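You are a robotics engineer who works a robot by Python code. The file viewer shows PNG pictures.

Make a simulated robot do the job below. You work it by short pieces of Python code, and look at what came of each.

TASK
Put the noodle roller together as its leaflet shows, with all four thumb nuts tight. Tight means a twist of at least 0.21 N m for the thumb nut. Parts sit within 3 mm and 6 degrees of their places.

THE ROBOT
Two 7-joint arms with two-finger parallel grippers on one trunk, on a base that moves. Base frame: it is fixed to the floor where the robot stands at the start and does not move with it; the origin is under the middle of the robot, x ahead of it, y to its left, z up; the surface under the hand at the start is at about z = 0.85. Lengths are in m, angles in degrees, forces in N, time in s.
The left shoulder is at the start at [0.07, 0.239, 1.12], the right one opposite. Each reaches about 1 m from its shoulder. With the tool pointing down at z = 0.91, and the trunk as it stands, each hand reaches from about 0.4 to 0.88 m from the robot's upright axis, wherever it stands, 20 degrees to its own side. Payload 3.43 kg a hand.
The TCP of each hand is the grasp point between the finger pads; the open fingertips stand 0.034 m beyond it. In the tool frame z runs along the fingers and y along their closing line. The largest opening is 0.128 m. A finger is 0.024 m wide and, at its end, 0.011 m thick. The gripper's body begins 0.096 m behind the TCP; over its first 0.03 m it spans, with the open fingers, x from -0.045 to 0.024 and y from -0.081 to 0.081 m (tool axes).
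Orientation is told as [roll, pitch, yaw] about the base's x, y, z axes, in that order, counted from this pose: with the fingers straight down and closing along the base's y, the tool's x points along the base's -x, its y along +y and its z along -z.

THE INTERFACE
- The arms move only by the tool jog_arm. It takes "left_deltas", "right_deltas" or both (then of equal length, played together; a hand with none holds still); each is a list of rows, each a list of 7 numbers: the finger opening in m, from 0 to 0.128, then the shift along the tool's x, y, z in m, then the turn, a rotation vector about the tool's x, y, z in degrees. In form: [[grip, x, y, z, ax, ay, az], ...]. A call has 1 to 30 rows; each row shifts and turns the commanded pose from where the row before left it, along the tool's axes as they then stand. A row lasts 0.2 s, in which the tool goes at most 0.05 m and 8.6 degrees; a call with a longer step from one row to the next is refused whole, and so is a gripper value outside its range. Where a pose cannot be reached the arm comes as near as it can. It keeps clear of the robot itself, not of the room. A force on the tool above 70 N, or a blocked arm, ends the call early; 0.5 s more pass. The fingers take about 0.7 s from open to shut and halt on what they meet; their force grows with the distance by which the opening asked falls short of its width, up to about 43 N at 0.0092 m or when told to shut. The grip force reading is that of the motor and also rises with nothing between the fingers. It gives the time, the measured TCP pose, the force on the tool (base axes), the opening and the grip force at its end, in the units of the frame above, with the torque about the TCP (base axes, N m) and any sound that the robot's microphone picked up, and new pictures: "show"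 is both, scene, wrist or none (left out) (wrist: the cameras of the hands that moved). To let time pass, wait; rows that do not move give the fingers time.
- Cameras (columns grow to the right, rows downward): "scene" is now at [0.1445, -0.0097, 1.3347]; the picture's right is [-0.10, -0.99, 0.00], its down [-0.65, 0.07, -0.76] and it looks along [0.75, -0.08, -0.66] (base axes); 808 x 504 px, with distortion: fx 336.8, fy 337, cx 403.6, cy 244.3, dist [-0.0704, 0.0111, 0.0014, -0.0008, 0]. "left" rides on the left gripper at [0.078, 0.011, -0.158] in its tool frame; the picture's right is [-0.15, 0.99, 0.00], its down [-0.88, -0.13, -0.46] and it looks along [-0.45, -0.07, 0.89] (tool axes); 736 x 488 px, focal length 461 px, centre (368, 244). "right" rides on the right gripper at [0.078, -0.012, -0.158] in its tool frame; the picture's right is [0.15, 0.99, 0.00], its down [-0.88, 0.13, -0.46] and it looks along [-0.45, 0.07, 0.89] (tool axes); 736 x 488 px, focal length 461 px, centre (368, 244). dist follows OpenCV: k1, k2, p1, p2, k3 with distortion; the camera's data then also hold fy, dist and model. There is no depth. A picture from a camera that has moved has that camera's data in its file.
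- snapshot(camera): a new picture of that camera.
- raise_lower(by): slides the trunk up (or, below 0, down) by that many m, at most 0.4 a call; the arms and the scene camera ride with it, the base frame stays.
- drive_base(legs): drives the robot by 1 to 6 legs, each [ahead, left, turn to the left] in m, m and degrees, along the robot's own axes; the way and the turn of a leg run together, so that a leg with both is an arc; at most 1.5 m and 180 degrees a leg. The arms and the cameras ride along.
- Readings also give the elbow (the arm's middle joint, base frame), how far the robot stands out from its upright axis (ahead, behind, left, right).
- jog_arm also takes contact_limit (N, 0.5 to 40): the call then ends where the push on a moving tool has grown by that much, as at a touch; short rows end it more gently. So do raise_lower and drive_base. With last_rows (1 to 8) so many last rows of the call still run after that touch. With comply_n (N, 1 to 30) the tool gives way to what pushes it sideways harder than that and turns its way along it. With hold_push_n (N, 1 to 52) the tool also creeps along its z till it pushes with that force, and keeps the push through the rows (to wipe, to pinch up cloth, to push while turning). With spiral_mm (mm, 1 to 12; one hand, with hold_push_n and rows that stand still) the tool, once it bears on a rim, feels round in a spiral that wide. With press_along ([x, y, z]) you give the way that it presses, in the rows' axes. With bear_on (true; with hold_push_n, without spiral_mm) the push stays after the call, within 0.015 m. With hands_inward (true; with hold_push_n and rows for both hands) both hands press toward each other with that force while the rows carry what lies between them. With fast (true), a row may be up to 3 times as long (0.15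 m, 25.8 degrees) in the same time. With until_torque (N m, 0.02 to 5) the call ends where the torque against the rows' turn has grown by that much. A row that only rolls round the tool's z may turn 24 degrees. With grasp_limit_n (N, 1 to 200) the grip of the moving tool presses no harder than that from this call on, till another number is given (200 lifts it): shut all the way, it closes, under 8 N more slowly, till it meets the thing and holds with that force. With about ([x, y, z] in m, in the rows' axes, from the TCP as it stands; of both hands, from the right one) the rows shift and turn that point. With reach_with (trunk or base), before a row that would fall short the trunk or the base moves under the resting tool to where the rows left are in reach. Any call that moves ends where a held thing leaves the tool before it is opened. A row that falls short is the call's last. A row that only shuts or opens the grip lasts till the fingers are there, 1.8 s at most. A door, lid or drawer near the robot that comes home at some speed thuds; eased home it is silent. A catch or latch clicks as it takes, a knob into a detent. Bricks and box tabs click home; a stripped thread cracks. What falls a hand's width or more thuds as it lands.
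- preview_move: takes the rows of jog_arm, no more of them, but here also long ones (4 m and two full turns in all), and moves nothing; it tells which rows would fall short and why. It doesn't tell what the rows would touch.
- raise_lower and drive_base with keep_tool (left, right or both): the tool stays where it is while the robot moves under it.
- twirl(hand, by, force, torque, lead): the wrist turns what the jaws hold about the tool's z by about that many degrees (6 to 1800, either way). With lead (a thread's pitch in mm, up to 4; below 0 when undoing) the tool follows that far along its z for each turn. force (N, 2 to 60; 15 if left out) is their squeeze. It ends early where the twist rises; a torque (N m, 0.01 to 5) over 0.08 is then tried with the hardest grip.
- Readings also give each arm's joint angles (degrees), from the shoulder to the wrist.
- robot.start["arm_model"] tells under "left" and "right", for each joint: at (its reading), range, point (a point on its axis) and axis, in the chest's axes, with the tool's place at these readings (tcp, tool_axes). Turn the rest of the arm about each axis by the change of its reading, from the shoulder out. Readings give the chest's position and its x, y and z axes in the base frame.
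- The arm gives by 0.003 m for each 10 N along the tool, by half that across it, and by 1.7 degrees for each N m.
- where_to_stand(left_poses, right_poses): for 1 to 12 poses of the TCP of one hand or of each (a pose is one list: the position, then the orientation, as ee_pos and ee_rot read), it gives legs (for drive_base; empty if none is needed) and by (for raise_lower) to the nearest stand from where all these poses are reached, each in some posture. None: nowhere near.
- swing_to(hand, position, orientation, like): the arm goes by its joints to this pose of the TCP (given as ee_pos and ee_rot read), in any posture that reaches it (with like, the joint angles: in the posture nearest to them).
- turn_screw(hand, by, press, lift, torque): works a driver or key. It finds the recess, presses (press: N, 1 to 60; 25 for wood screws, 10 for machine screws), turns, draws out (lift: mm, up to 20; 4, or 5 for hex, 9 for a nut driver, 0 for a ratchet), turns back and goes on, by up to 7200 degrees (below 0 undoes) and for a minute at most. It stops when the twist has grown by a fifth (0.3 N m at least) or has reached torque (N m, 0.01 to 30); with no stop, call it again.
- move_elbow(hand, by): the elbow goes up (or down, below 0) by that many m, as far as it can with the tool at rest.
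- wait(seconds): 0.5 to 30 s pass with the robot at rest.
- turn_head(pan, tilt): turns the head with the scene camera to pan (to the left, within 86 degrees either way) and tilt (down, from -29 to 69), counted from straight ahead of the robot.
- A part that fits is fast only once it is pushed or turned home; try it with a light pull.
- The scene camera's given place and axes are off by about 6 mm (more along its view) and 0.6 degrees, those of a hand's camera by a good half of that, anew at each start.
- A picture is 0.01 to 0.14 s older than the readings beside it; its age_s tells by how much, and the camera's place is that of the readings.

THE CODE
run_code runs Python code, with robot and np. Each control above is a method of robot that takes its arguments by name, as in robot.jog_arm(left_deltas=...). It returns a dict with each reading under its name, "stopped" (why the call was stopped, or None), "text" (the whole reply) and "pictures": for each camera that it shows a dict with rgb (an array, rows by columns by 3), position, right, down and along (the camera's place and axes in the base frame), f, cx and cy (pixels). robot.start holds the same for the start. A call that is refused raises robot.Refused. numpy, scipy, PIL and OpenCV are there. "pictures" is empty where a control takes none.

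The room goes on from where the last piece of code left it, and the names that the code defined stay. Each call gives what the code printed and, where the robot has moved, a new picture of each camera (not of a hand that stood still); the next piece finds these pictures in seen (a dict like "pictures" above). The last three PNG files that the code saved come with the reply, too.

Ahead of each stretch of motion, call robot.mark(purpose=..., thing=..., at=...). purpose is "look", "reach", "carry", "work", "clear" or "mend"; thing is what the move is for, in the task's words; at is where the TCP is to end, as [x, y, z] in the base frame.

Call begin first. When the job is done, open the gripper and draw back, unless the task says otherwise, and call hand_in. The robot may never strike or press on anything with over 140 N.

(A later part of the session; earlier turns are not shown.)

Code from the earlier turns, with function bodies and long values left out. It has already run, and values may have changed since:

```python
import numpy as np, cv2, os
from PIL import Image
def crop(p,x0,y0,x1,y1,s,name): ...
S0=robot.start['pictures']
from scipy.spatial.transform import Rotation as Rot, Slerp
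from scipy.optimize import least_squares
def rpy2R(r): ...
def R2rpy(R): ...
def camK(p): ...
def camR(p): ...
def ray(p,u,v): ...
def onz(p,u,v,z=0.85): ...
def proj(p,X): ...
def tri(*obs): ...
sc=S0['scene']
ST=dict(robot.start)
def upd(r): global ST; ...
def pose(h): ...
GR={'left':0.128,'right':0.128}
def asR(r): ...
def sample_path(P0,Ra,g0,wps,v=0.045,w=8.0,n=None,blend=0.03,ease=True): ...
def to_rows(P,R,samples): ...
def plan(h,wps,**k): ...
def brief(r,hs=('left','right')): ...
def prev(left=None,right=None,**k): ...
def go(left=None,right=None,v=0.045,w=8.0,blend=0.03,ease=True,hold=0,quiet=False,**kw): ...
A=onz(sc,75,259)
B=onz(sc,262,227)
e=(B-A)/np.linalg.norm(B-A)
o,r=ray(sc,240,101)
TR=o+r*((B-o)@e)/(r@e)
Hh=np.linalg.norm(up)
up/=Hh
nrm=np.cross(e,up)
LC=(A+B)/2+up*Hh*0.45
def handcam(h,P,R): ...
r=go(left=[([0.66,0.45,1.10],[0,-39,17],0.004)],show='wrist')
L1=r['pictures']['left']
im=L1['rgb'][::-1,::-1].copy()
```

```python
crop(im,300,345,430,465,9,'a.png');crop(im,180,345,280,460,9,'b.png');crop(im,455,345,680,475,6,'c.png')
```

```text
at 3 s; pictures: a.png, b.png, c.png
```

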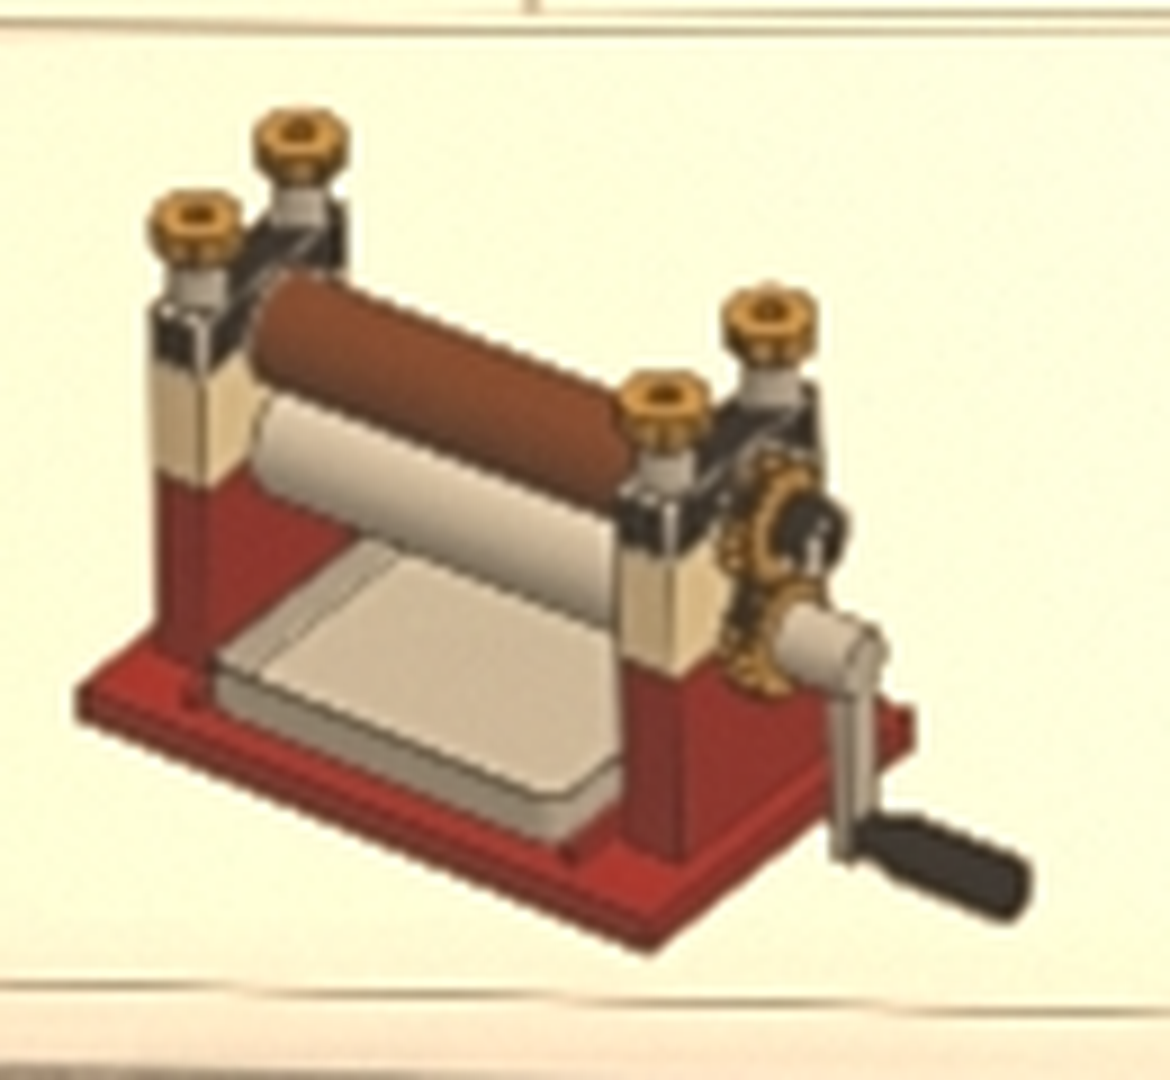

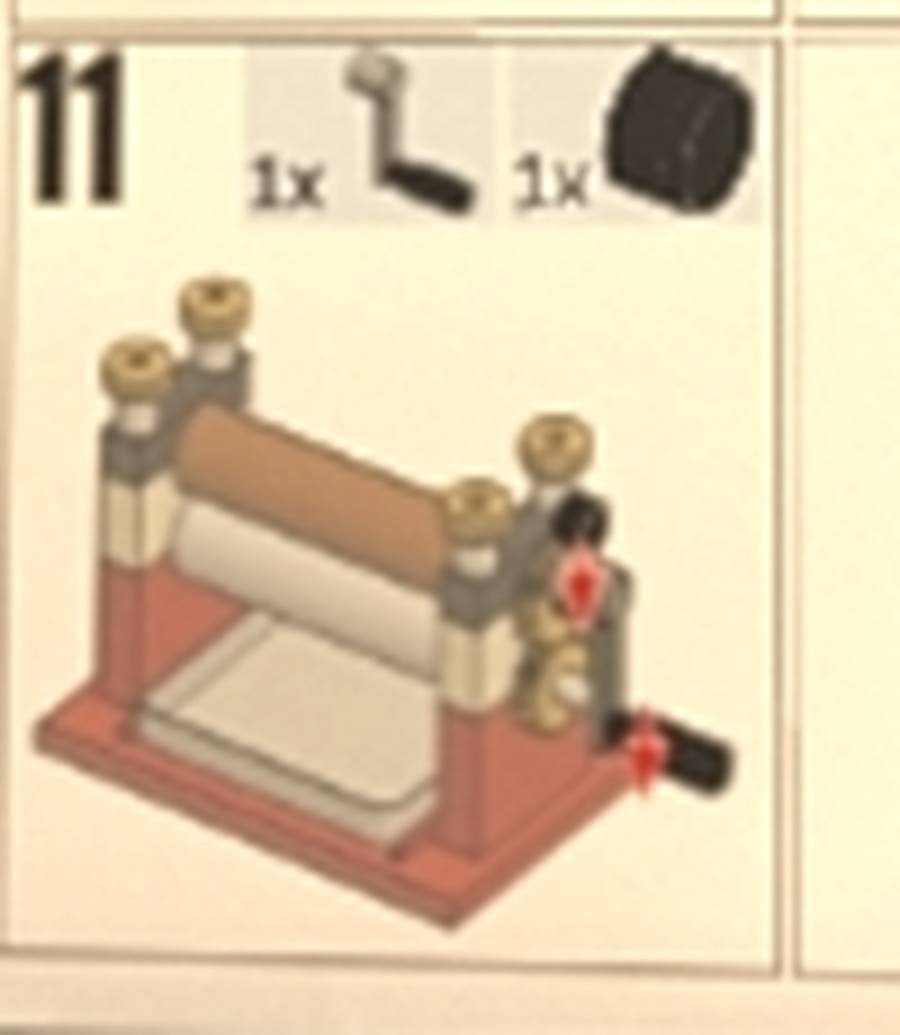

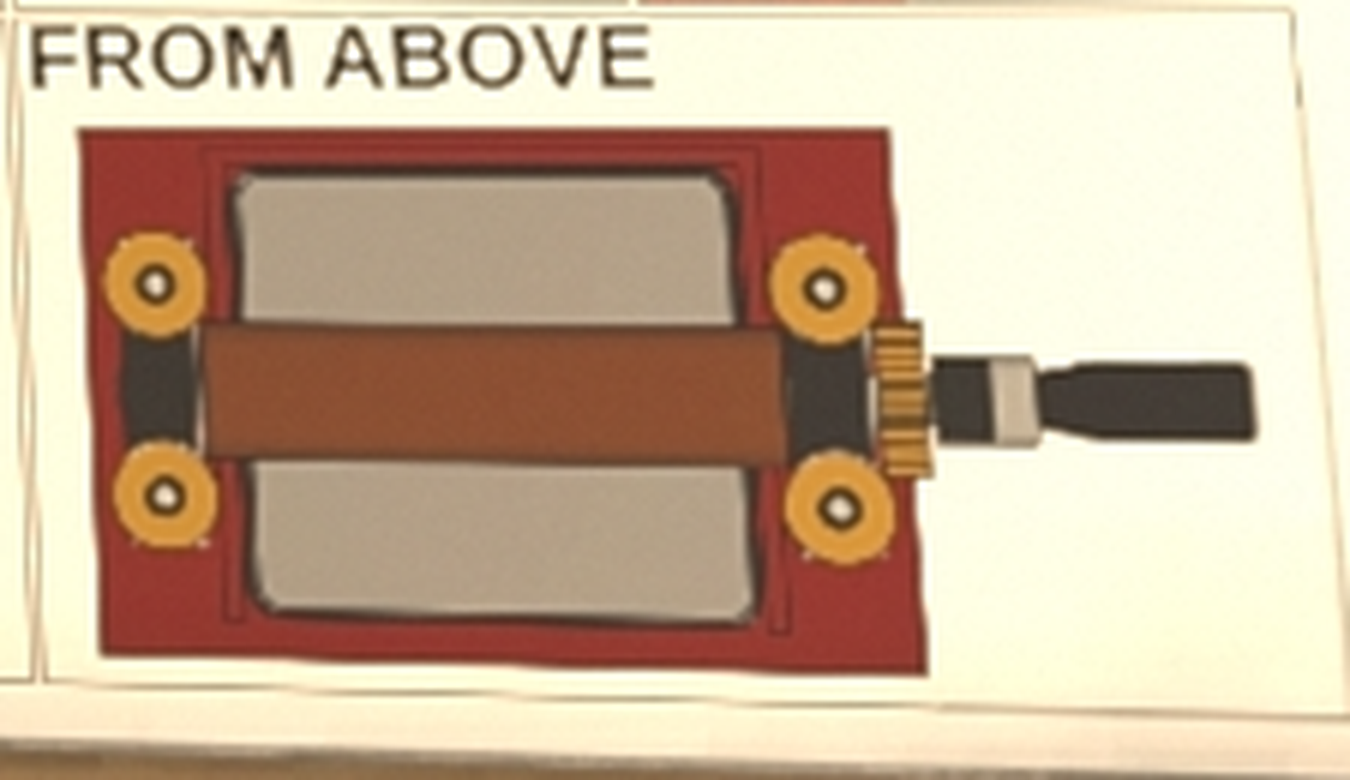

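```python
AM=robot.start['arm_model']
def fk_chest(h,q,full=False):
    m=AM[h];R=np.eye(3);t=np.zeros(3);pts=[];axs=[]
    for i in range(7):
        a=np.array(m['axis'][i]);a=a/np.linalg.norm(a);p=np.array(m['point'][i])
        pts.append(R@p+t);axs.append(R@a)
        Ri=Rot.from_rotvec(a*np.radians(q[i]-m['at'][i])).as_matrix()
        t=R@(p-Ri@p)+t;R=R@Ri
    P=R@np.array(m['tcp'])+t;Rt=R@np.array(m['tool_axes']).T
    return (P,Rt,np.array(pts),np.array(axs)) if full else (P,Rt)
def chest(stand=None):
    if stand is None: return np.array(ST['chest position']),np.array(ST['chest axes']).T
    x,y,hd,dz=stand;Rz=Rot.from_euler('z',hd,degrees=True).as_matrix()
    return np.array([x,y,1.12+dz])+Rz@np.array([0.006,0,0]),Rz
def ik(h,P,R,stand=None,q0=None,margin=3,reg=2e-5):
    c,Rc=chest(stand);Pc=Rc.T@(np.array(P)-c);Rt=Rc.T@asR(R)
    rg=np.array(AM[h]['range']);lo=rg[:,0]+margin;hi=rg[:,1]-margin
    q0=np.clip(np.array(ST[h+'_joint angles'] if q0 is None else q0,float),lo+.1,hi-.1)
    def f(q):
        p,r=fk_chest(h,q);return np.r_[p-Pc,0.2*Rot.from_matrix(r@Rt.T).as_rotvec(),reg*(q-q0)]
    def J(q):
        p,r,pts,axs=fk_chest(h,q,True);k=np.pi/180
        return np.vstack([np.cross(axs,p-pts).T*k,0.2*axs.T*k,reg*np.eye(7)])
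    s=least_squares(f,q0,J,bounds=(lo,hi),max_nfev=60)
    el=Rc@fk_chest(h,s.x,True)[2][3]+c
    return s.x.round(0),round(float(np.linalg.norm(s.fun[:6])),4),el
p,Rr=fk_chest('left',ST['left_joint angles']);c,Rc=chest();print(Rc@p+c,R2rpy(Rc@Rr),ST['left_ee_pos'],ST['left_ee_rot'])
for n,(u,v,z) in dict(n1=(313.6,203,.868),n2=(339,199,.868),n3=(337,212,.868),n4=(369,200.6,.868),s1=(385,199,.868),s2=(385,209,.868),s3=(373.5,227.5,.868),s4=(309,230.4,.868),g1=(314.4,216.5,.868),g2=(366,217.4,.868),cap=(333,230,.868),rollA=(190,276,.88),rollB=(180,304,.88),blk1=(257,241,.865),blk2=(412,308,.865),cr1=(577,259,.88),cr2=(651,277,.88),leg=(570,462,0),leg2=(590,455,0),e1=(200,470,.85),e2=(400,418,.85),e3=(600,372,.85),bowl1=(470,198,.93),bowl1b=(465,175,.93),bowl1l=(424,196,.93),bowl2=(560,185,.93)).items():
    print(n,onz(sc,u,v,z))
```

```text
[0.6507 0.4496 1.1024] [ -0.2439 -39.2862  16.9382] [0.6568, 0.4497, 1.1005] [-0.2, -39.1, 16.9]
n1 [0.859  0.1395 0.868 ]
n2 [0.87   0.0772 0.868 ]
n3 [0.8137 0.0796 0.868 ]
n4 [0.8544 0.0022 0.868 ]
s1 [ 0.8574 -0.0379  0.868 ]
s2 [ 0.8138 -0.0352  0.868 ]
s3 [ 0.7443 -0.0049  0.868 ]
s4 [0.7493 0.139  0.868 ]
g1 [0.8012 0.132  0.868 ]
g2 [0.7844 0.0111 0.868 ]
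cap [0.7449 0.0854 0.868 ]
rollA [0.6176 0.3498 0.88  ]
rollB [0.5486 0.3426 0.88  ]
blk1 [0.728  0.2503 0.865 ]
blk2 [ 0.5127 -0.0633  0.865 ]
cr1 [ 0.5857 -0.4052  0.88  ]
cr2 [ 0.5219 -0.5282  0.88  ]
leg [ 0.44   -0.6373  0.    ]
leg2 [ 0.4513 -0.7207  0.    ]
e1 [0.291 0.236 0.85 ]
e2 [ 0.3342 -0.0248  0.85  ]
e3 [ 0.3655 -0.3426  0.85  ]
bowl1 [ 0.7478 -0.2197  0.93  ]
bowl1b [ 0.8485 -0.2337  0.93  ]
bowl1l [ 0.7657 -0.1204  0.93  ]
bowl2 [ 0.783  -0.4481  0.93  ]
at 3 s; pictures: none, as the robot has not moved
```

```python
def Rtilt(yaw,pitch): return rpy2R([0,pitch,yaw])
tests={'right':[('tray',[0.91,-0.19,0.886],[0,0,6]),('trayP',[0.446,-0.28,0.895],[0,0,96]),('trayP-',[0.446,-0.28,0.895],[0,0,-84]),
 ('cheekR',[0.46,-0.365,1.08],[0,0,6]),('cheekRl',[0.46,-0.365,0.92],[0,0,6]),('cheekL',[0.44,-0.19,1.08],[0,0,6]),('cheekLl',[0.44,-0.19,0.92],[0,0,6]),
 ('nutNR',[0.433,-0.368,1.03],[0,0,6]),('nutNL',[0.412,-0.195,1.03],[0,0,6]),('n4',[0.854,0,0.888],[0,0,6]),('s1',[0.857,-0.038,0.888],[0,0,6]),('g1',[0.80,0.132,0.888],[0,0,20]),
 ('gearH',[0.47,-0.41,0.92],[0,-90,96]),('gear45',[0.47,-0.41,0.93],[0,-45,96]),('gear45b',[0.47,-0.41,0.93],[0,45,-84])],
 'left':[('n1',[0.859,0.14,0.888],[0,0,0]),('n2',[0.87,0.077,0.888],[0,0,0]),('nutNL',[0.412,-0.195,1.03],[0,0,0]),('nutNLb',[0.412,-0.195,1.03],[0,0,-50]),('cheekL',[0.44,-0.19,0.92],[0,0,6]),('roller',[0.55,0.34,0.89],[0,0,-84]),('rollerP',[0.45,-0.28,0.94],[0,0,-84]),('rollerP2',[0.45,-0.28,1.06],[0,0,-84])]}
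for stand in [(0.12,-0.05,0,0.08),(0.11,-0.06,6,0.1),(0.10,0.0,6,0.1)]:
    print(stand)
    for h in tests:
        for n,P,r in tests[h]:
            q,e,el=ik(h,P,r,stand,q0=robot.start[h+'_joint angles']);print('  ',h,n,q,e,el.round(2))
```

```text
(0.12, -0.05, 0, 0.08)
   right tray [  82.   12.  -87.   46.  -96.   86. -152.] 0.0 [ 0.61 -0.35  1.15]
   right trayP [ 116.   29. -144.  141.  -98.   51. -169.] 0.0529 [ 0.55 -0.48  1.35]
   right trayP- [ 77.  53. -91. 141. -95.  90.  -8.] 0.0418 [ 0.47 -0.61  1.14]
   right cheekR [  98.   69.  -73.  141.  -65.  103. -111.] 0.0177 [ 0.37 -0.68  1.24]
   right cheekRl [  80.   71.  -90.  141.  -92.   88. -116.] 0.0295 [ 0.36 -0.68  1.17]
   right cheekL [101.  34. -76. 141. -63.  95. -76.] 0.0251 [ 0.56 -0.5   1.28]
   right cheekLl [ 80.  34. -90. 141. -91.  94. -79.] 0.0368 [ 0.56 -0.5   1.14]
   right nutNR [  98.   73.  -85.  141.  -69.   97. -116.] 0.0437 [ 0.35 -0.69  1.23]
   right nutNL [ 98.  32. -84. 141. -67.  92. -77.] 0.0532 [ 0.57 -0.49  1.26]
   right n4 [  83.   -3.  -88.   48.  -97.   87. -136.] 0.0 [ 0.61 -0.24  1.15]
   right s1 [  82.    2.  -88.   53.  -97.   87. -136.] 0.0 [ 0.62 -0.28  1.15]
   right g1 [  83.  -18.  -90.   38.  -96.   86. -144.] 0.0 [ 0.59 -0.13  1.15]
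   right gearH [ -63.  114.   -2.  103. -161.  -78. -159.] 0.0137 [ 0.36 -0.68  1.25]
   right gear45 [  22.   51.    2.  141.  -73.  112. -169.] 0.1809 [ 0.32 -0.62  0.97]
   right gear45b [ 74.  93. -93. 124. -53.  60. -84.] 0.0 [ 0.2  -0.72  1.2 ]
   left n1 [  79.   25.  -80.   68. -101.   90. -138.] 0.0 [0.59 0.34 1.13]
   left n2 [  79.   17.  -81.   61. -101.   90. -137.] 0.0 [0.6  0.29 1.13]
   left nutNL [ 91. -11. -80. 120. -84.  98. -49.] 0.0 [0.61 0.08 1.22]
   left nutNLb [ 89. -11. -79. 120. -85. 100. -99.] 0.0 [0.61 0.08 1.2 ]
   left cheekL [  72.   -8.  -84.  118. -102.  105.  -51.] 0.0 [0.59 0.1  1.08]
   left roller [ 116.   58. -144.  140. -117.   69. -169.] 0.0692 [0.42 0.54 1.29]
   left rollerP [  81.  -18.  -88.  102.  -97.   97. -145.] 0.0 [0.58 0.03 1.14]
   left rollerP2 [  92.  -19.  -76.  100.  -86.  102. -144.] 0.0 [0.59 0.02 1.22]
(0.11, -0.06, 6, 0.1)
   right tray [  80.   20.  -86.   52.  -97.   85. -149.] 0.0 [ 0.62 -0.37  1.16]
   right trayP [ 111.   37. -144.  141. -101.   54. -169.] 0.0544 [ 0.57 -0.49  1.33]
   right trayP- [ 74.  59. -93. 141. -98.  87.  -7.] 0.0472 [ 0.48 -0.61  1.15]
   right cheekR [ 101.   76.  -81.  141.  -66.  100. -112.] 0.0316 [ 0.38 -0.68  1.25]
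   right cheekRl [  79.   77.  -93.  141.  -94.   84. -116.] 0.0362 [ 0.37 -0.68  1.2 ]
   right cheekL [100.  38. -81. 141. -64.  94. -76.] 0.0381 [ 0.58 -0.49  1.29]
   right cheekLl [ 78.  38. -92. 141. -94.  92. -77.] 0.0426 [ 0.58 -0.49  1.15]
   right nutNR [  98.   80.  -90.  141.  -71.   95. -118.] 0.0554 [ 0.36 -0.69  1.24]
   right nutNL [ 96.  37. -87. 141. -69.  91. -75.] 0.064 [ 0.59 -0.48  1.26]
   right n4 [  81.    5.  -88.   52.  -98.   85. -133.] 0.0 [ 0.63 -0.25  1.16]
   right s1 [  80.   10.  -87.   57.  -98.   86. -133.] 0.0 [ 0.63 -0.29  1.15]
   right g1 [  81.  -10.  -90.   43.  -97.   85. -140.] 0.0 [ 0.6  -0.14  1.16]
   right gearH [ -63.  108.   -6.  102. -161.  -78. -162.] 0.0101 [ 0.38 -0.68  1.25]
   right gear45 [  13.   53.    9.  141.  -75.  112. -169.] 0.1872 [ 0.33 -0.63  0.98]
   right gear45b [  76.  100. -101.  125.  -53.   56.  -87.] 0.0 [ 0.21 -0.72  1.22]
   left n1 [  79.   14.  -82.   54. -102.   88. -146.] 0.0 [0.56 0.3  1.14]
   left n2 [  79.    6.  -83.   47. -102.   87. -145.] 0.0 [0.58 0.24 1.15]
   left nutNL [ 88. -14. -81. 117. -88.  99. -55.] 0.0 [0.58 0.1  1.21]
   left nutNLb [  87.  -14.  -81.  117.  -88.  100. -105.] 0.0 [0.58 0.09 1.21]
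   left cheekL [  70.  -10.  -86.  114. -105.  104.  -58.] 0.0 [0.56 0.12 1.08]
   left roller [ 113.   49. -144.  134. -120.   62. -169.] 0.0706 [0.4  0.53 1.31]
   left rollerP [  79.  -20.  -90.  100.  -99.   94. -151.] 0.0061 [0.56 0.05 1.15]
   left rollerP2 [ 107.  -20.  -90.   99.  -75.   81. -152.] 0.0043 [0.55 0.05 1.33]
(0.1, 0.0, 6, 0.1)
   right tray [  80.   25.  -86.   50.  -97.   85. -155.] 0.0 [ 0.61 -0.34  1.16]
   right trayP [ 110.   45. -144.  141. -105.   63. -169.] 0.068 [ 0.53 -0.49  1.3 ]
   right trayP- [ 74.  72. -93. 141. -99.  83. -20.] 0.0381 [ 0.4  -0.61  1.17]
   right cheekR [  96.   86.  -75.  141.  -71.  103. -123.] 0.0112 [ 0.3  -0.65  1.24]
   right cheekRl [  77.   87.  -92.  141.  -98.   82. -126.] 0.0162 [ 0.29 -0.65  1.21]
   right cheekL [101.  52. -82. 141. -63.  96. -89.] 0.0429 [ 0.51 -0.52  1.28]
   right cheekLl [ 79.  52. -93. 141. -93.  89. -91.] 0.0472 [ 0.51 -0.52  1.16]
   right nutNR [  97.   91.  -87.  141.  -75.   97. -129.] 0.033 [ 0.27 -0.65  1.23]
   right nutNL [ 96.  52. -89. 141. -68.  92. -90.] 0.0694 [ 0.51 -0.52  1.25]
   right n4 [  80.   12.  -87.   57.  -98.   86. -135.] 0.0 [ 0.62 -0.24  1.15]
   right s1 [  80.   16.  -87.   60.  -98.   86. -136.] 0.0 [ 0.62 -0.27  1.15]
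   right g1 [  81.   -1.  -89.   54.  -98.   86. -138.] 0.0 [ 0.61 -0.15  1.15]
   right gearH [ -63.  108.   -9.   92. -161.  -88. -162.] 0.0117 [ 0.37 -0.62  1.25]
   right gear45 [   7.   58.   16.  141.  -77.  112. -169.] 0.2141 [ 0.29 -0.59  1.  ]
   right gear45b [  78.  102. -102.  116.  -49.   64.  -95.] 0.0 [ 0.19 -0.66  1.22]
   left n1 [  79.    6.  -83.   47. -102.   87. -145.] 0.0 [0.56 0.31 1.15]
   left n2 [  80.   -4.  -84.   35. -101.   86. -148.] 0.0 [0.57 0.23 1.15]
   left nutNL [ 91. -20. -84. 106. -87.  95. -60.] 0.0 [0.55 0.11 1.23]
   left nutNLb [  91.  -20.  -84.  106.  -87.   95. -110.] 0.0 [0.55 0.11 1.23]
   left cheekL [  71.  -17.  -87.  103. -106.  102.  -61.] 0.0 [0.54 0.13 1.09]
   left roller [ 114.   42. -144.  133. -114.   56. -169.] 0.0495 [0.43 0.55 1.33]
   left rollerP [  79.  -20.  -90.   96. -100.   85. -155.] 0.0416 [0.55 0.11 1.15]
   left rollerP2 [ 105.  -20.  -90.   95.  -77.   75. -156.] 0.0404 [0.54 0.11 1.33]
at 3 s; pictures: none, as the robot has not moved
```

```python
NL,FL,NR,FR=[0.412,-0.195],[0.47,-0.188],[0.433,-0.368],[0.489,-0.362]
tests={'left':[('tray',[0.91,-0.19,0.886],[0,0,6]),('trayP',[0.446,-0.28,0.895],[0,0,96]),
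 ('cheek1',[0.58,0.06,0.92],[0,0,85]),('cheekL',[0.44,-0.19,1.08],[0,0,96]),('cheekLl',[0.44,-0.19,0.92],[0,0,96]),('cheekR',[0.46,-0.365,1.08],[0,0,96]),
 ('roller',[0.55,0.34,0.89],[0,0,96]),('rollerP',[0.45,-0.28,0.94],[0,0,96]),('blk1',[0.728,0.25,0.886],[0,0,6]),
 ('n1',[0.859,0.14,0.888],[0,0,20]),('n2',[0.87,0.077,0.888],[0,0,20]),('s1',[0.857,-0.038,0.888],[0,0,20]),
 ('NL',NL+[1.02],[0,0,6]),('NLh',NL+[1.06],[0,0,6]),('FR',FR+[1.03],[0,0,6]),('NR',NR+[1.03],[0,0,6])],
 'right':[('cheek2',[0.63,-0.035,0.92],[0,0,-95]),('cheekR',[0.46,-0.365,1.08],[0,0,-84]),('cheekRl',[0.46,-0.365,0.92],[0,0,-84]),('cr1',[0.586,-0.405,0.9],[0,0,-20]),('cr2',[0.52,-0.53,0.9],[0,0,-40]),('blk2',[0.51,-0.063,0.886],[0,0,-60]),
 ('NR',NR+[1.03],[0,0,-60]),('g2',[0.784,0.011,0.88],[0,-35,30]),('g1',[0.80,0.132,0.88],[0,-45,35]),
 ('gearH',[0.47,-0.41,0.92],[0,90,-84]),('gear45b',[0.47,-0.41,0.93],[0,45,-84])]}
for stand in [(0.04,-0.153,-15,0.08),(0.07,-0.15,-10,0.08)]:
    print(stand)
    for h in tests:
        for n,P,r in tests[h]:
            q0=np.array(robot.start[h+'_joint angles']);q0[6]+=r[2]*(1 if h=='left' else -1)
            q,e,el=ik(h,P,r,stand,q0=q0);print('  ',h,n,q,e,el.round(2))
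```

```text
(0.04, -0.153, -15, 0.08)
   left tray [  83.    1.  -83.   10.  -98.   83. -150.] 0.0108 [ 0.58 -0.08  1.16]
   left trayP [  69.   14.  -80.  121. -105.  104.   34.] 0.0 [0.57 0.02 1.06]
   left cheek1 [ 75.  66. -79. 126. -97.  91. -21.] 0.0 [0.46 0.38 1.15]
   left cheekL [ 97.  25. -77. 131. -74.  98.  39.] 0.0 [0.59 0.11 1.26]
   left cheekLl [  72.   25.  -79.  134. -100.  104.   37.] 0.0 [0.58 0.11 1.08]
   left cheekR [ 94.   3. -77. 104. -82. 102.  33.] 0.0 [ 0.58 -0.06  1.24]
   left roller [ 82.  98. -96. 114. -94.  77. -53.] 0.0 [0.25 0.48 1.2 ]
   left rollerP [ 76.  14. -79. 121. -98. 103.  36.] 0.0 [0.59 0.02 1.1 ]
   left blk1 [  74.   72.  -82.   89.  -95.   84. -142.] 0.0 [0.43 0.4  1.16]
   left n1 [  77.   47.  -78.   60.  -98.   88. -133.] 0.0 [0.54 0.26 1.14]
   left n2 [  78.   41.  -79.   57.  -99.   88. -129.] 0.0 [0.56 0.22 1.14]
   left s1 [  79.   33.  -79.   60. -100.   89. -119.] 0.0 [0.58 0.16 1.13]
   left NL [ 89.  22. -78. 136. -82.  99. -44.] 0.0 [0.6  0.08 1.2 ]
   left NLh [ 96.  22. -78. 135. -76.  96. -45.] 0.0 [0.6  0.08 1.25]
   left FR [ 88.   5. -77. 103. -89. 103. -61.] 0.0 [ 0.59 -0.05  1.19]
   left NR [ 88.   1. -78. 108. -88. 102. -52.] 0.0 [ 0.58 -0.07  1.2 ]
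   right cheek2 [ 84. -20. -90.  62. -96.  90. -18.] 0.0 [ 0.47 -0.33  1.16]
   right cheekR [ 90.  29. -71. 123. -78. 106. -15.] 0.0 [ 0.38 -0.68  1.22]
   right cheekRl [ 76.  31. -81. 125. -99.  98. -18.] 0.0 [ 0.36 -0.68  1.11]
   right cr1 [  78.   28.  -84.  101. -100.   93. -103.] 0.0 [ 0.38 -0.67  1.13]
   right cr2 [ 76.  46. -81. 111. -99.  92. -92.] 0.0 [ 0.27 -0.76  1.13]
   right blk2 [  78.  -11.  -91.   93. -101.   92.  -32.] 0.0 [ 0.47 -0.4   1.12]
   right NR [ 86.  31. -73. 130. -83. 104. -36.] 0.0 [ 0.37 -0.69  1.18]
   right g2 [  76.  -20.  -90.   53. -123.   55. -145.] 0.0045 [ 0.46 -0.33  1.1 ]
   right g1 [  69.  -20.  -90.   57. -138.   37. -140.] 0.0674 [ 0.45 -0.33  1.06]
   right gearH [ 30.  41. -40.  92. -41.  81. -87.] 0.0001 [ 0.16 -0.71  0.93]
   right gear45b [ 56.  50. -61. 113. -71.  74. -58.] 0.0 [ 0.21 -0.77  1.05]
(0.07, -0.15, -10, 0.08)
   left tray [  83.   -5.  -83.   10.  -99.   83. -149.] 0.007 [ 0.58 -0.07  1.16]
   left trayP [  69.    7.  -82.  120. -105.  105.   36.] 0.0 [0.58 0.02 1.05]
   left cheek1 [ 74.  60. -78. 128. -97.  93. -18.] 0.0 [0.48 0.38 1.14]
   left cheekL [ 98.  18. -77. 131. -74.  96.  41.] 0.0 [0.6  0.1  1.27]
   left cheekLl [  71.   18.  -80.  133. -100.  105.   39.] 0.0 [0.59 0.1  1.07]
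   left cheekR [ 95.  -4. -77. 103. -82. 101.  34.] 0.0 [ 0.59 -0.06  1.25]
   left roller [ 80.  94. -93. 117. -95.  78. -50.] 0.0 [0.26 0.5  1.2 ]
   left rollerP [ 76.   6. -81. 120. -98. 104.  38.] 0.0 [0.6  0.02 1.1 ]
   left blk1 [  74.   67.  -80.   93.  -96.   85. -139.] 0.0 [0.44 0.42 1.15]
   left n1 [  78.   43.  -79.   64.  -99.   89. -130.] 0.0 [0.55 0.28 1.14]
   left n2 [  78.   37.  -79.   61. -100.   89. -126.] 0.0 [0.57 0.24 1.13]
   left s1 [  79.   28.  -80.   63. -101.   90. -116.] 0.0 [0.59 0.17 1.13]
   left NL [ 90.  14. -79. 136. -82.  98. -42.] 0.0 [0.61 0.07 1.21]
   left NLh [ 97.  15. -78. 134. -76.  95. -43.] 0.0 [0.61 0.08 1.26]
   left FR [ 88.  -2. -78. 102. -89. 102. -60.] 0.0 [ 0.59 -0.05  1.2 ]
   left NR [ 89.  -6. -79. 107. -88. 101. -51.] 0.0 [ 0.59 -0.07  1.2 ]
   right cheek2 [ 83. -11. -88.  76. -97.  91.  -8.] 0.0 [ 0.52 -0.36  1.15]
   right cheekR [ 90.  36. -69. 132. -75. 106.  -8.] 0.0 [ 0.42 -0.69  1.22]
   right cheekRl [ 74.  38. -79. 135. -99.  99. -12.] 0.0 [ 0.4  -0.69  1.11]
   right cr1 [  76.   37.  -82.  111. -100.   94.  -97.] 0.0 [ 0.4  -0.69  1.12]
   right cr2 [ 74.  57. -80. 120. -99.  91. -88.] 0.0 [ 0.29 -0.78  1.13]
   right blk2 [  77.   -5.  -90.  102. -103.   94.  -23.] 0.0 [ 0.52 -0.4   1.1 ]
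   right NR [ 85.  38. -71. 139. -80. 103. -29.] 0.0 [ 0.41 -0.69  1.18]
   right g2 [  76.  -11.  -92.   67. -127.   60. -134.] 0.0 [ 0.52 -0.36  1.1 ]
   right g1 [  71.  -20.  -90.   56. -138.   45. -136.] 0.022 [ 0.49 -0.29  1.08]
   right gearH [ 18.  48. -29. 100. -41.  79. -87.] 0.0 [ 0.17 -0.72  0.92]
   right gear45b [ 56.  62. -64. 121. -69.  66. -58.] 0.0 [ 0.23 -0.79  1.09]
at 3 s; pictures: none, as the robot has not moved
```

```python
robot.mark(purpose='reach',thing='tray',at=[0.91,-0.19,0.89])
r=upd(robot.raise_lower(by=0.08));brief(r)
r=upd(robot.drive_base(legs=[[0.093,-0.14,-10]]));brief(r);print(r['robot x, y, heading'],r['chest position'],r['chest axes'],r['head pan, tilt'],r['stands out'])
SC1=r['pictures']['scene']
print({k:v for k,v in SC1.items() if k!='rgb'})
```

```text
t 4.5 stopped: None
  left [0.6577, 0.4498, 1.1783] [-0.1, -38.9, 16.9] F [0.4, -0.5, -0.3] T [0.0, -0.02, 0.01] open 0.0033 gf 0.1 q [104.2, 65.8, -82.1, 110.2, -111.4, 87.8, -121.1]
  right [0.4818, -0.2021, 1.1854] [0.0, 0.2, 0.0] F [0.2, -0.6, -0.3] T [0.0, 0.0, 0.01] open 0.1279 gf 0.1 q [98.8, 40.6, -63.3, 116.5, -67.9, 115.1, -97.5]
t 6.7 stopped: None
  left [0.804, 0.1787, 1.1784] [-0.2, -39.1, 6.8] F [0.3, 0.4, 0.8] T [0.01, 0.0, 0.04] open 0.0033 gf 0.1 q [104.3, 65.8, -82.1, 110.2, -111.4, 87.8, -121.1]
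  right [0.5161, -0.4311, 1.1873] [0.0, 0.1, -10.2] F [0.1, 0.1, 0.3] T [0.01, 0.02, 0.01] open 0.1279 gf 0.1 q [98.9, 40.6, -63.3, 116.5, -67.8, 115.1, -97.5]
[0.076, -0.1459, -10.4] [0.083, -0.1477, 1.202] [[0.9841, -0.1775, -0.0034], [0.1775, 0.9841, -0.0011], [0.0036, 0.0005, 1.0]] [-6.0, 40.7] [0.689, 0.299, 0.695, 0.576]
{'position': array([ 0.2185, -0.1807,  1.4175]), 'right': array([-0.2795, -0.9601,  0.0015]), 'down': array([-0.6283,  0.1817, -0.7564]), 'along': array([ 0.726 , -0.2124, -0.6541]), 'f': 336.8, 'cx': 403.6, 'cy': 244.3, 'fy': 337.0, 'dist': array([-0.0704,  0.0111,  0.0014, -0.0008,  0.    ]), 'model': 'radial', 'age_s': 0.046}
at 7 s; pictures: scene, right, left
```

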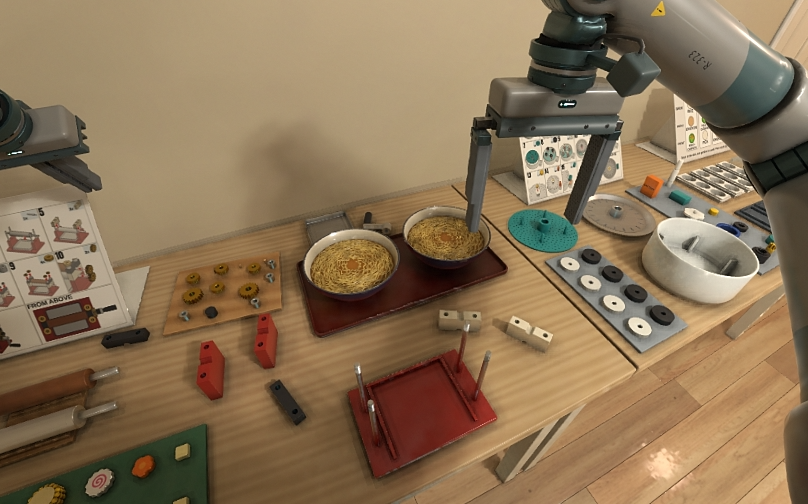

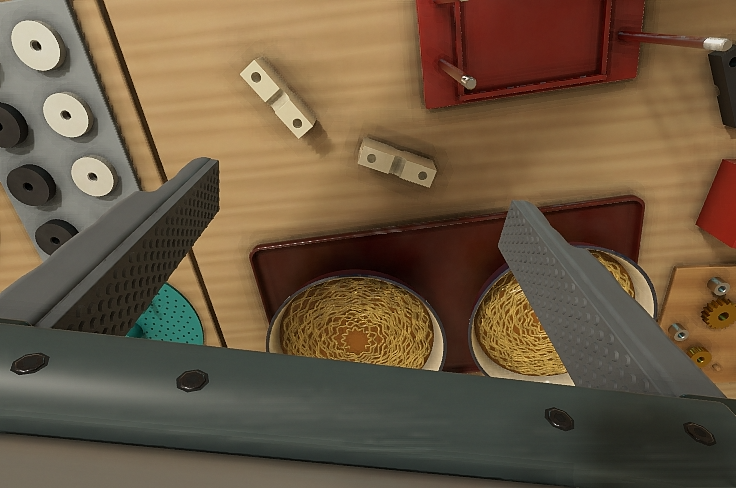

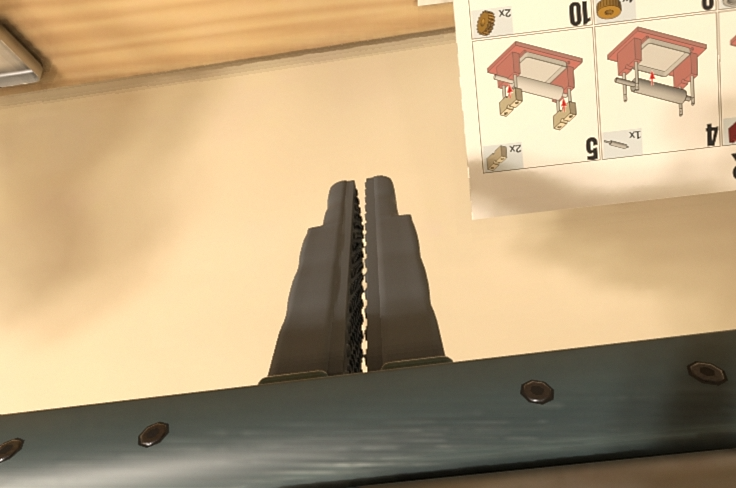

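```python
PIC={}
def keep(name,p,h=None):
    p=dict(p);p['cam']=h or 'scene'
    if h in('left','right'): p['P'],p['R']=pose(h);p['open']=ST[h+'_opening']
    PIC[name]=p;return p
for c in('scene','left','right'):
    p=dict(S0[c]);p['cam']=c
    if c!='scene': p['P']=np.array(robot.start[c+'_ee_pos']);p['R']=rpy2R(robot.start[c+'_ee_rot']);p['open']=0.128
    PIC[c[0]+'0']=p
keep('s1',seen['scene']);keep('r1',seen['right'],'right');keep('l1',seen['left'],'left')
from PIL import ImageDraw
def zoom(p,x0,y0,x1,y1,s,name,pts=None,step=10,gamma=1.0):
    rgb=(PIC[p] if isinstance(p,str) else p)['rgb']
    if gamma!=1: rgb=(255*(rgb/255.)**gamma).astype(np.uint8)
    im=Image.fromarray(rgb).crop((x0,y0,x1,y1)).resize((int((x1-x0)*s),int((y1-y0)*s)),Image.BICUBIC);d=ImageDraw.Draw(im)
    for x in range(-(-x0//step)*step,x1,step):
        X=(x-x0+.5)*s;d.line([X,0,X,8],fill=(0,255,255));d.text((X+2,8),str(x),fill=(0,255,255))
    for y in range(-(-y0//step)*step,y1,step):
        Y=(y-y0+.5)*s;d.line([0,Y,8,Y],fill=(0,255,255));d.text((10,Y-5),str(y),fill=(0,255,255))
    if pts is not None:
        for u,v in np.atleast_2d(pts):
            X=(u-x0+.5)*s;Y=(v-y0+.5)*s;d.line([X-5,Y,X+5,Y],fill=(0,255,0));d.line([X,Y-5,X,Y+5],fill=(0,255,0))
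    im.save(name)
zoom('s1',290,195,410,275,10,'a.png')
zoom('s1',340,300,560,480,6,'b.png')
zoom('s1',160,250,320,430,6,'c.png')
```

```text
at 7 s; pictures: a.png, b.png, c.png
```

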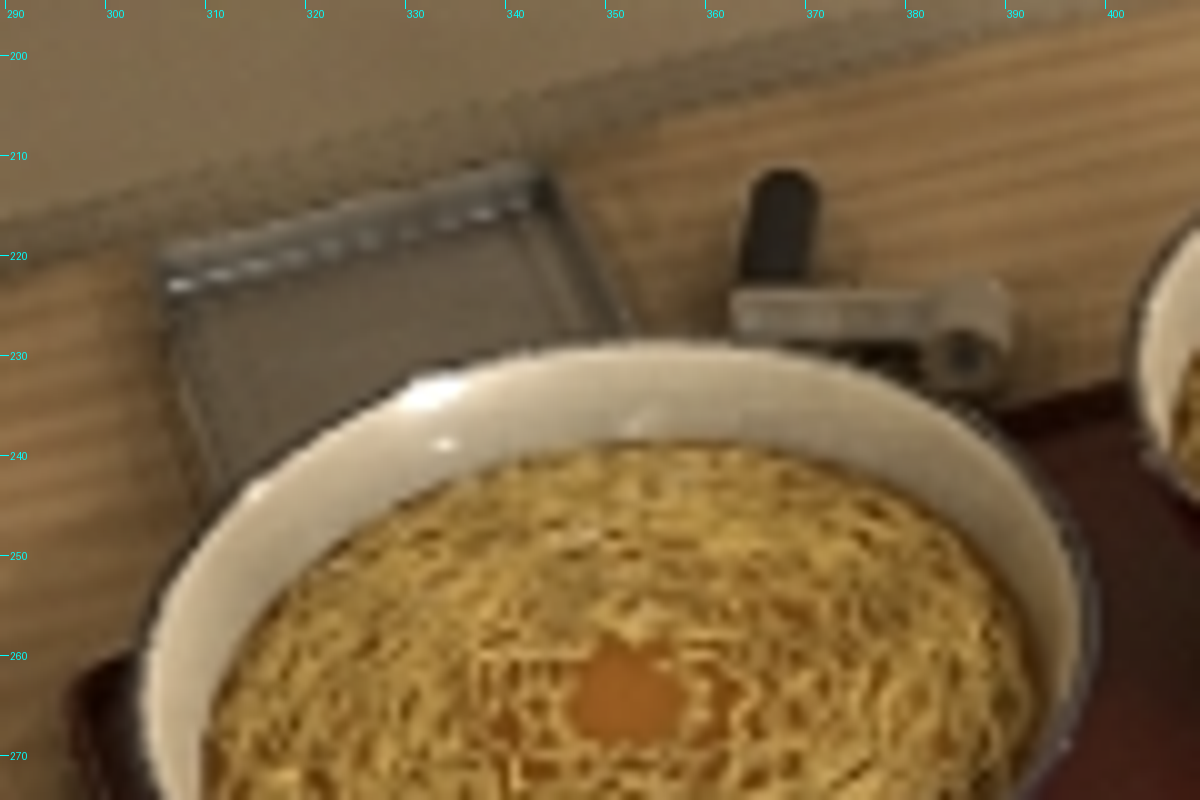

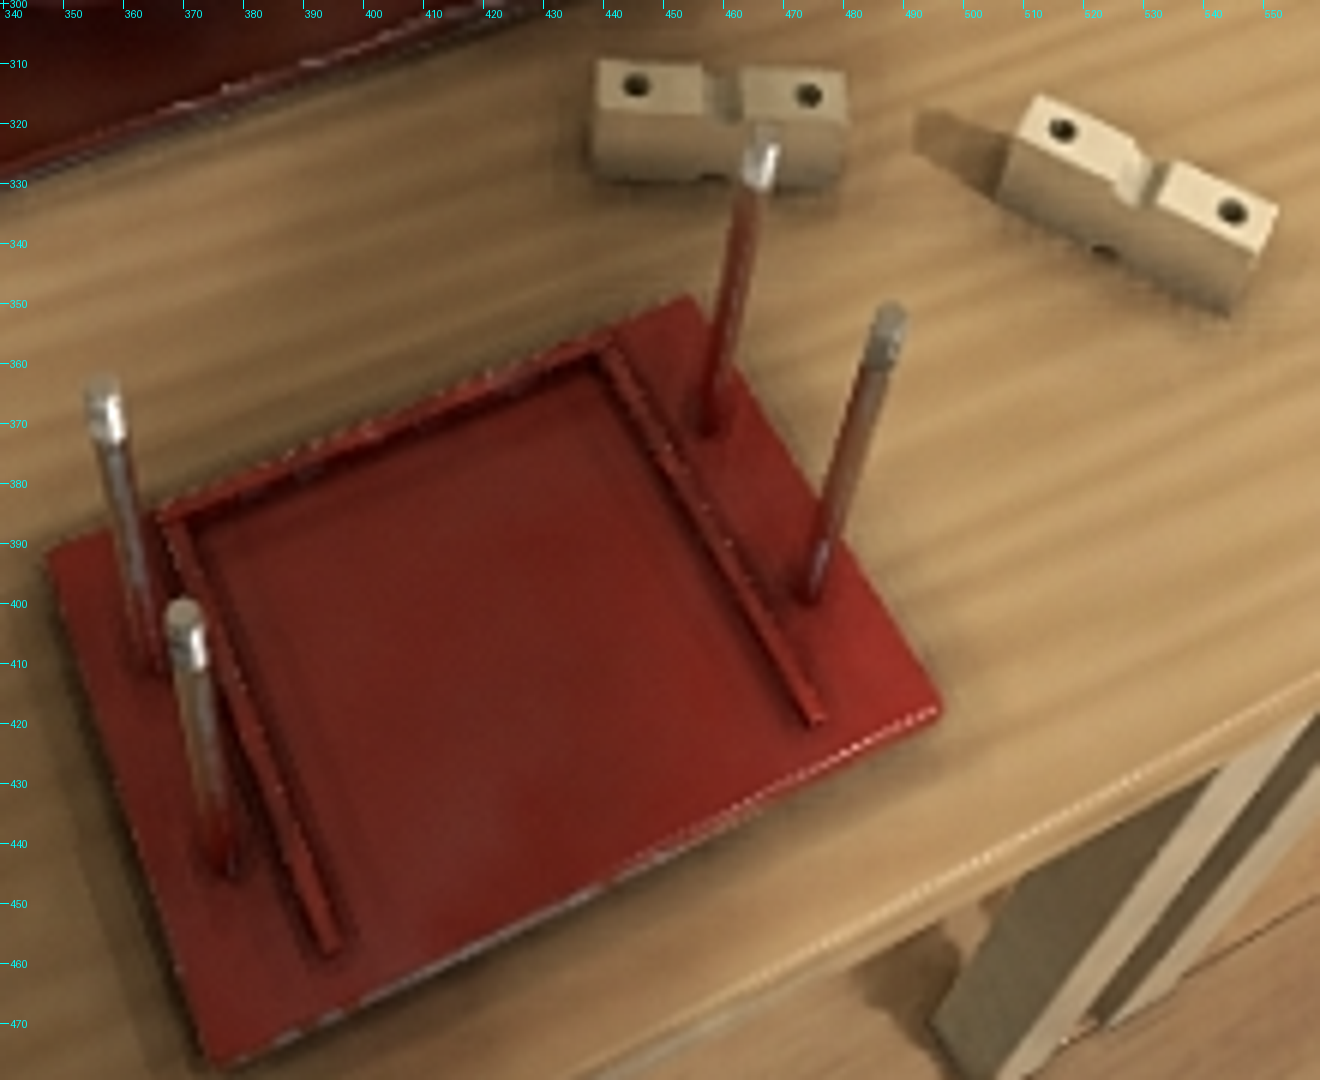

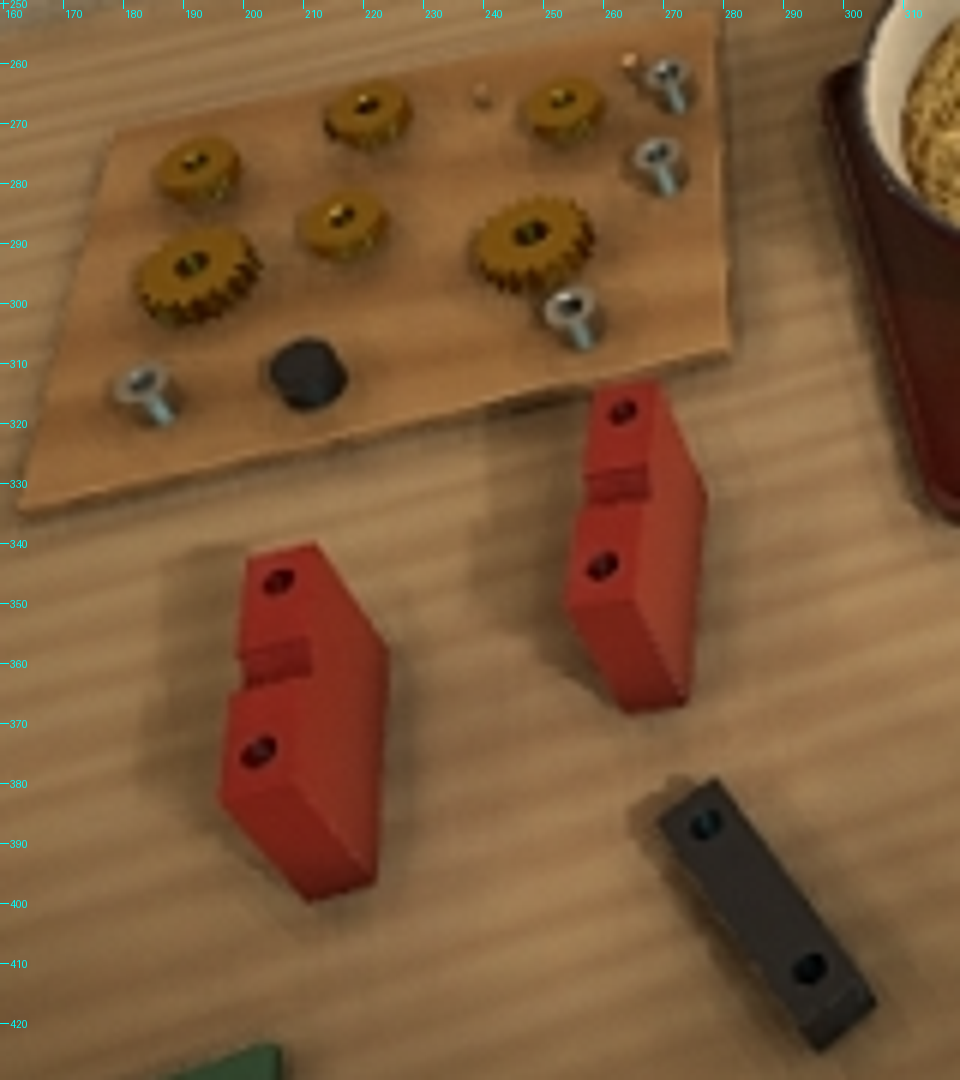

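```python
from scipy import ndimage as ndi
def blob(p,u,v,rad,ch=None,dark=True,frac=0.5):
    rgb=(PIC[p] if isinstance(p,str) else p)['rgb'].astype(float)
    g=rgb.mean(2) if ch is None else rgb[...,ch]
    if not dark: g=255-g
    s=4
    for it in range(3):
        n=int(rad*1.7+1);xs=u+np.arange(-n*s,n*s+1)/s;ys=v+np.arange(-n*s,n*s+1)/s
        X,Y=np.meshgrid(xs,ys);G=ndi.map_coordinates(g,[Y,X],order=1,mode='nearest');D=np.hypot(X-u,Y-v)
        bg=np.median(G[(D>rad*1.25)&(D<rad*1.65)]);lo=np.percentile(G[D<rad],15)
        m=(G<lo+(bg-lo)*frac)&(D<rad*1.4)
        lab,k=ndi.label(m)
        if k==0: return np.array([u,v])
        sz=[((lab==i)&(D<rad)).sum() for i in range(1,k+1)];m=lab==(1+int(np.argmax(sz)))
        pts=np.c_[np.nonzero(m)[1],np.nonzero(m)[0]].astype(np.int32);hull=cv2.convexHull(pts);M=cv2.moments(hull)
        if M['m00']==0: return np.array([u,v])
        u,v=xs[0]+M['m10']/M['m00']/s,ys[0]+M['m01']/M['m00']/s
    return np.array([u,v])
OBS={}
def ob(pic,name,u,v,rad=None,sig=0.5,**k):
    uv=blob(pic,u,v,rad,**k) if rad else np.array([u,v],float)
    OBS[(pic,name)]=(uv,sig);return uv
def sheet(items,name,half=14,s=8,cols=8,gamma=0.8):
    tiles=[]
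    for pic,nm,uv in items:
        rgb=(255*(PIC[pic]['rgb']/255.)**gamma).astype(np.uint8);x0=int(round(uv[0]))-half;y0=int(round(uv[1]))-half
        t=Image.fromarray(rgb).crop((x0,y0,x0+2*half,y0+2*half)).resize((2*half*s,2*half*s),Image.BICUBIC);d=ImageDraw.Draw(t)
        X=(uv[0]-x0+.5)*s;Y=(uv[1]-y0+.5)*s;d.line([X-7,Y,X+7,Y],fill=(0,255,0));d.line([X,Y-7,X,Y+7],fill=(0,255,0));d.text((2,2),'%s %s %.1f %.1f'%(pic,nm,uv[0],uv[1]),fill=(0,255,255));tiles.append(t)
    w=2*half*s;cols=min(cols,len(tiles));rows=-(-len(tiles)//cols);im=Image.new('RGB',(w*cols,w*rows))
    for i,t in enumerate(tiles): im.paste(t,((i%cols)*w,(i//cols)*w))
    im.save(name)
def obsheet(pics,name,**k): sheet([(p,n,o[0]) for (p,n),o in OBS.items() if p in pics],name,**k)
for n,u,v,rad in [('r1f',205.8,346.2,2.8),('r1n',202.5,374.7,3),('r2f',263.3,318,2.5),('r2n',259.8,343.6,2.7),('b2f',277,386.7,2.8),('b2n',294.4,410.8,3),('c1a',445.5,313.7,2.4),('c1b',474.3,315.2,2.4),('c2a',516.4,321,2.4),('c2b',544.8,334.7,2.6),('n1',191.8,276.4,2.3),('n2',220.5,267,2.2),('n3',216.4,285.4,2.3),('n4',253.3,266,2.2),('g1',191.2,293.4,2.8),('g2',248,288.3,2.8)]:
    ob('s1',n,u,v,rad,ch=0)
for n,u,v in [('FL',356.5,364.8),('NL',369.8,401.7),('FR',467,323.5),('NR',487.7,352.2)]: ob('s1',n,u,v,sig=0.8)
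for n,u,v,rad in [('r1f',338.6,252.6,2.4),('r1n',338.7,273.8,2.6),('r2f',389.2,237,2.2),('r2n',389,256,2.4),('b2f',402.2,297,2.6),('b2n',420.5,317.7,2.8),('c1a',562.7,256.2,2.4),('c1b',591.5,260.8,2.4),('c2b',666.2,286,2.6),('n1',313,202.8,2),('n2',338.6,198.5,2),('n3',336.3,211.6,2),('n4',368.6,200.3,2),('g1',314,216.1,2.4),('g2',365.7,217,2.4)]:
    ob('s0',n,u,v,rad,ch=0)
for n,u,v in [('FL',503.5,265.6),('NL',523,295),('FR',606,247.3),('NR',632.3,271.7)]: ob('s0',n,u,v,sig=0.8)
for n,u,v,rad in [('r1f',178,91,7),('r1n',149,3,7),('r2f',67,157.5,6.5),('r2n',40,79.5,7),('b1a',415,182.5,5.5),('b1b',479.5,175.5,5.5),('n1',342.5,317.5,4.5),('n2',284.5,335,4.5),('n3',274,286,4.5),('n4',208,328.5,4.5),('g1',326.5,271.5,6.5)]:
    if n!='r1n': ob('l0',n,u,v,rad,ch=0,frac=0.65)
for n,u,v,rad in [('r1n',644,273,5.5),('r2f',509,342,5),('b2n',509,151,6),('c1b',94,187,6)]: ob('r0',n,u,v,rad,ch=0)
for n,u,v in [('FL',399,143),('NL',406,34),('FR',93,132),('NR',66,22)]: ob('r0',n,u,v,sig=1.0)
for n,u,v,rad in [('c2b',256,77,5),('c2a',297,124.5,5),('c1b',371,158,4.5),('c1a',422,176,4.5),('g2',722,317,4.5),('n4',702,358,3.5)]: ob('r1',n,u,v,rad,ch=0)
for n,u,v in [('FR',471,83),('FL',724,44)]: ob('r1',n,u,v,sig=1.0)
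obsheet(['s0','s1'],'a.png',half=8,s=10);obsheet(['l0','r0','r1'],'b.png',half=14,s=7,cols=7)
```

```text
at 7 s; pictures: a.png, b.png
```

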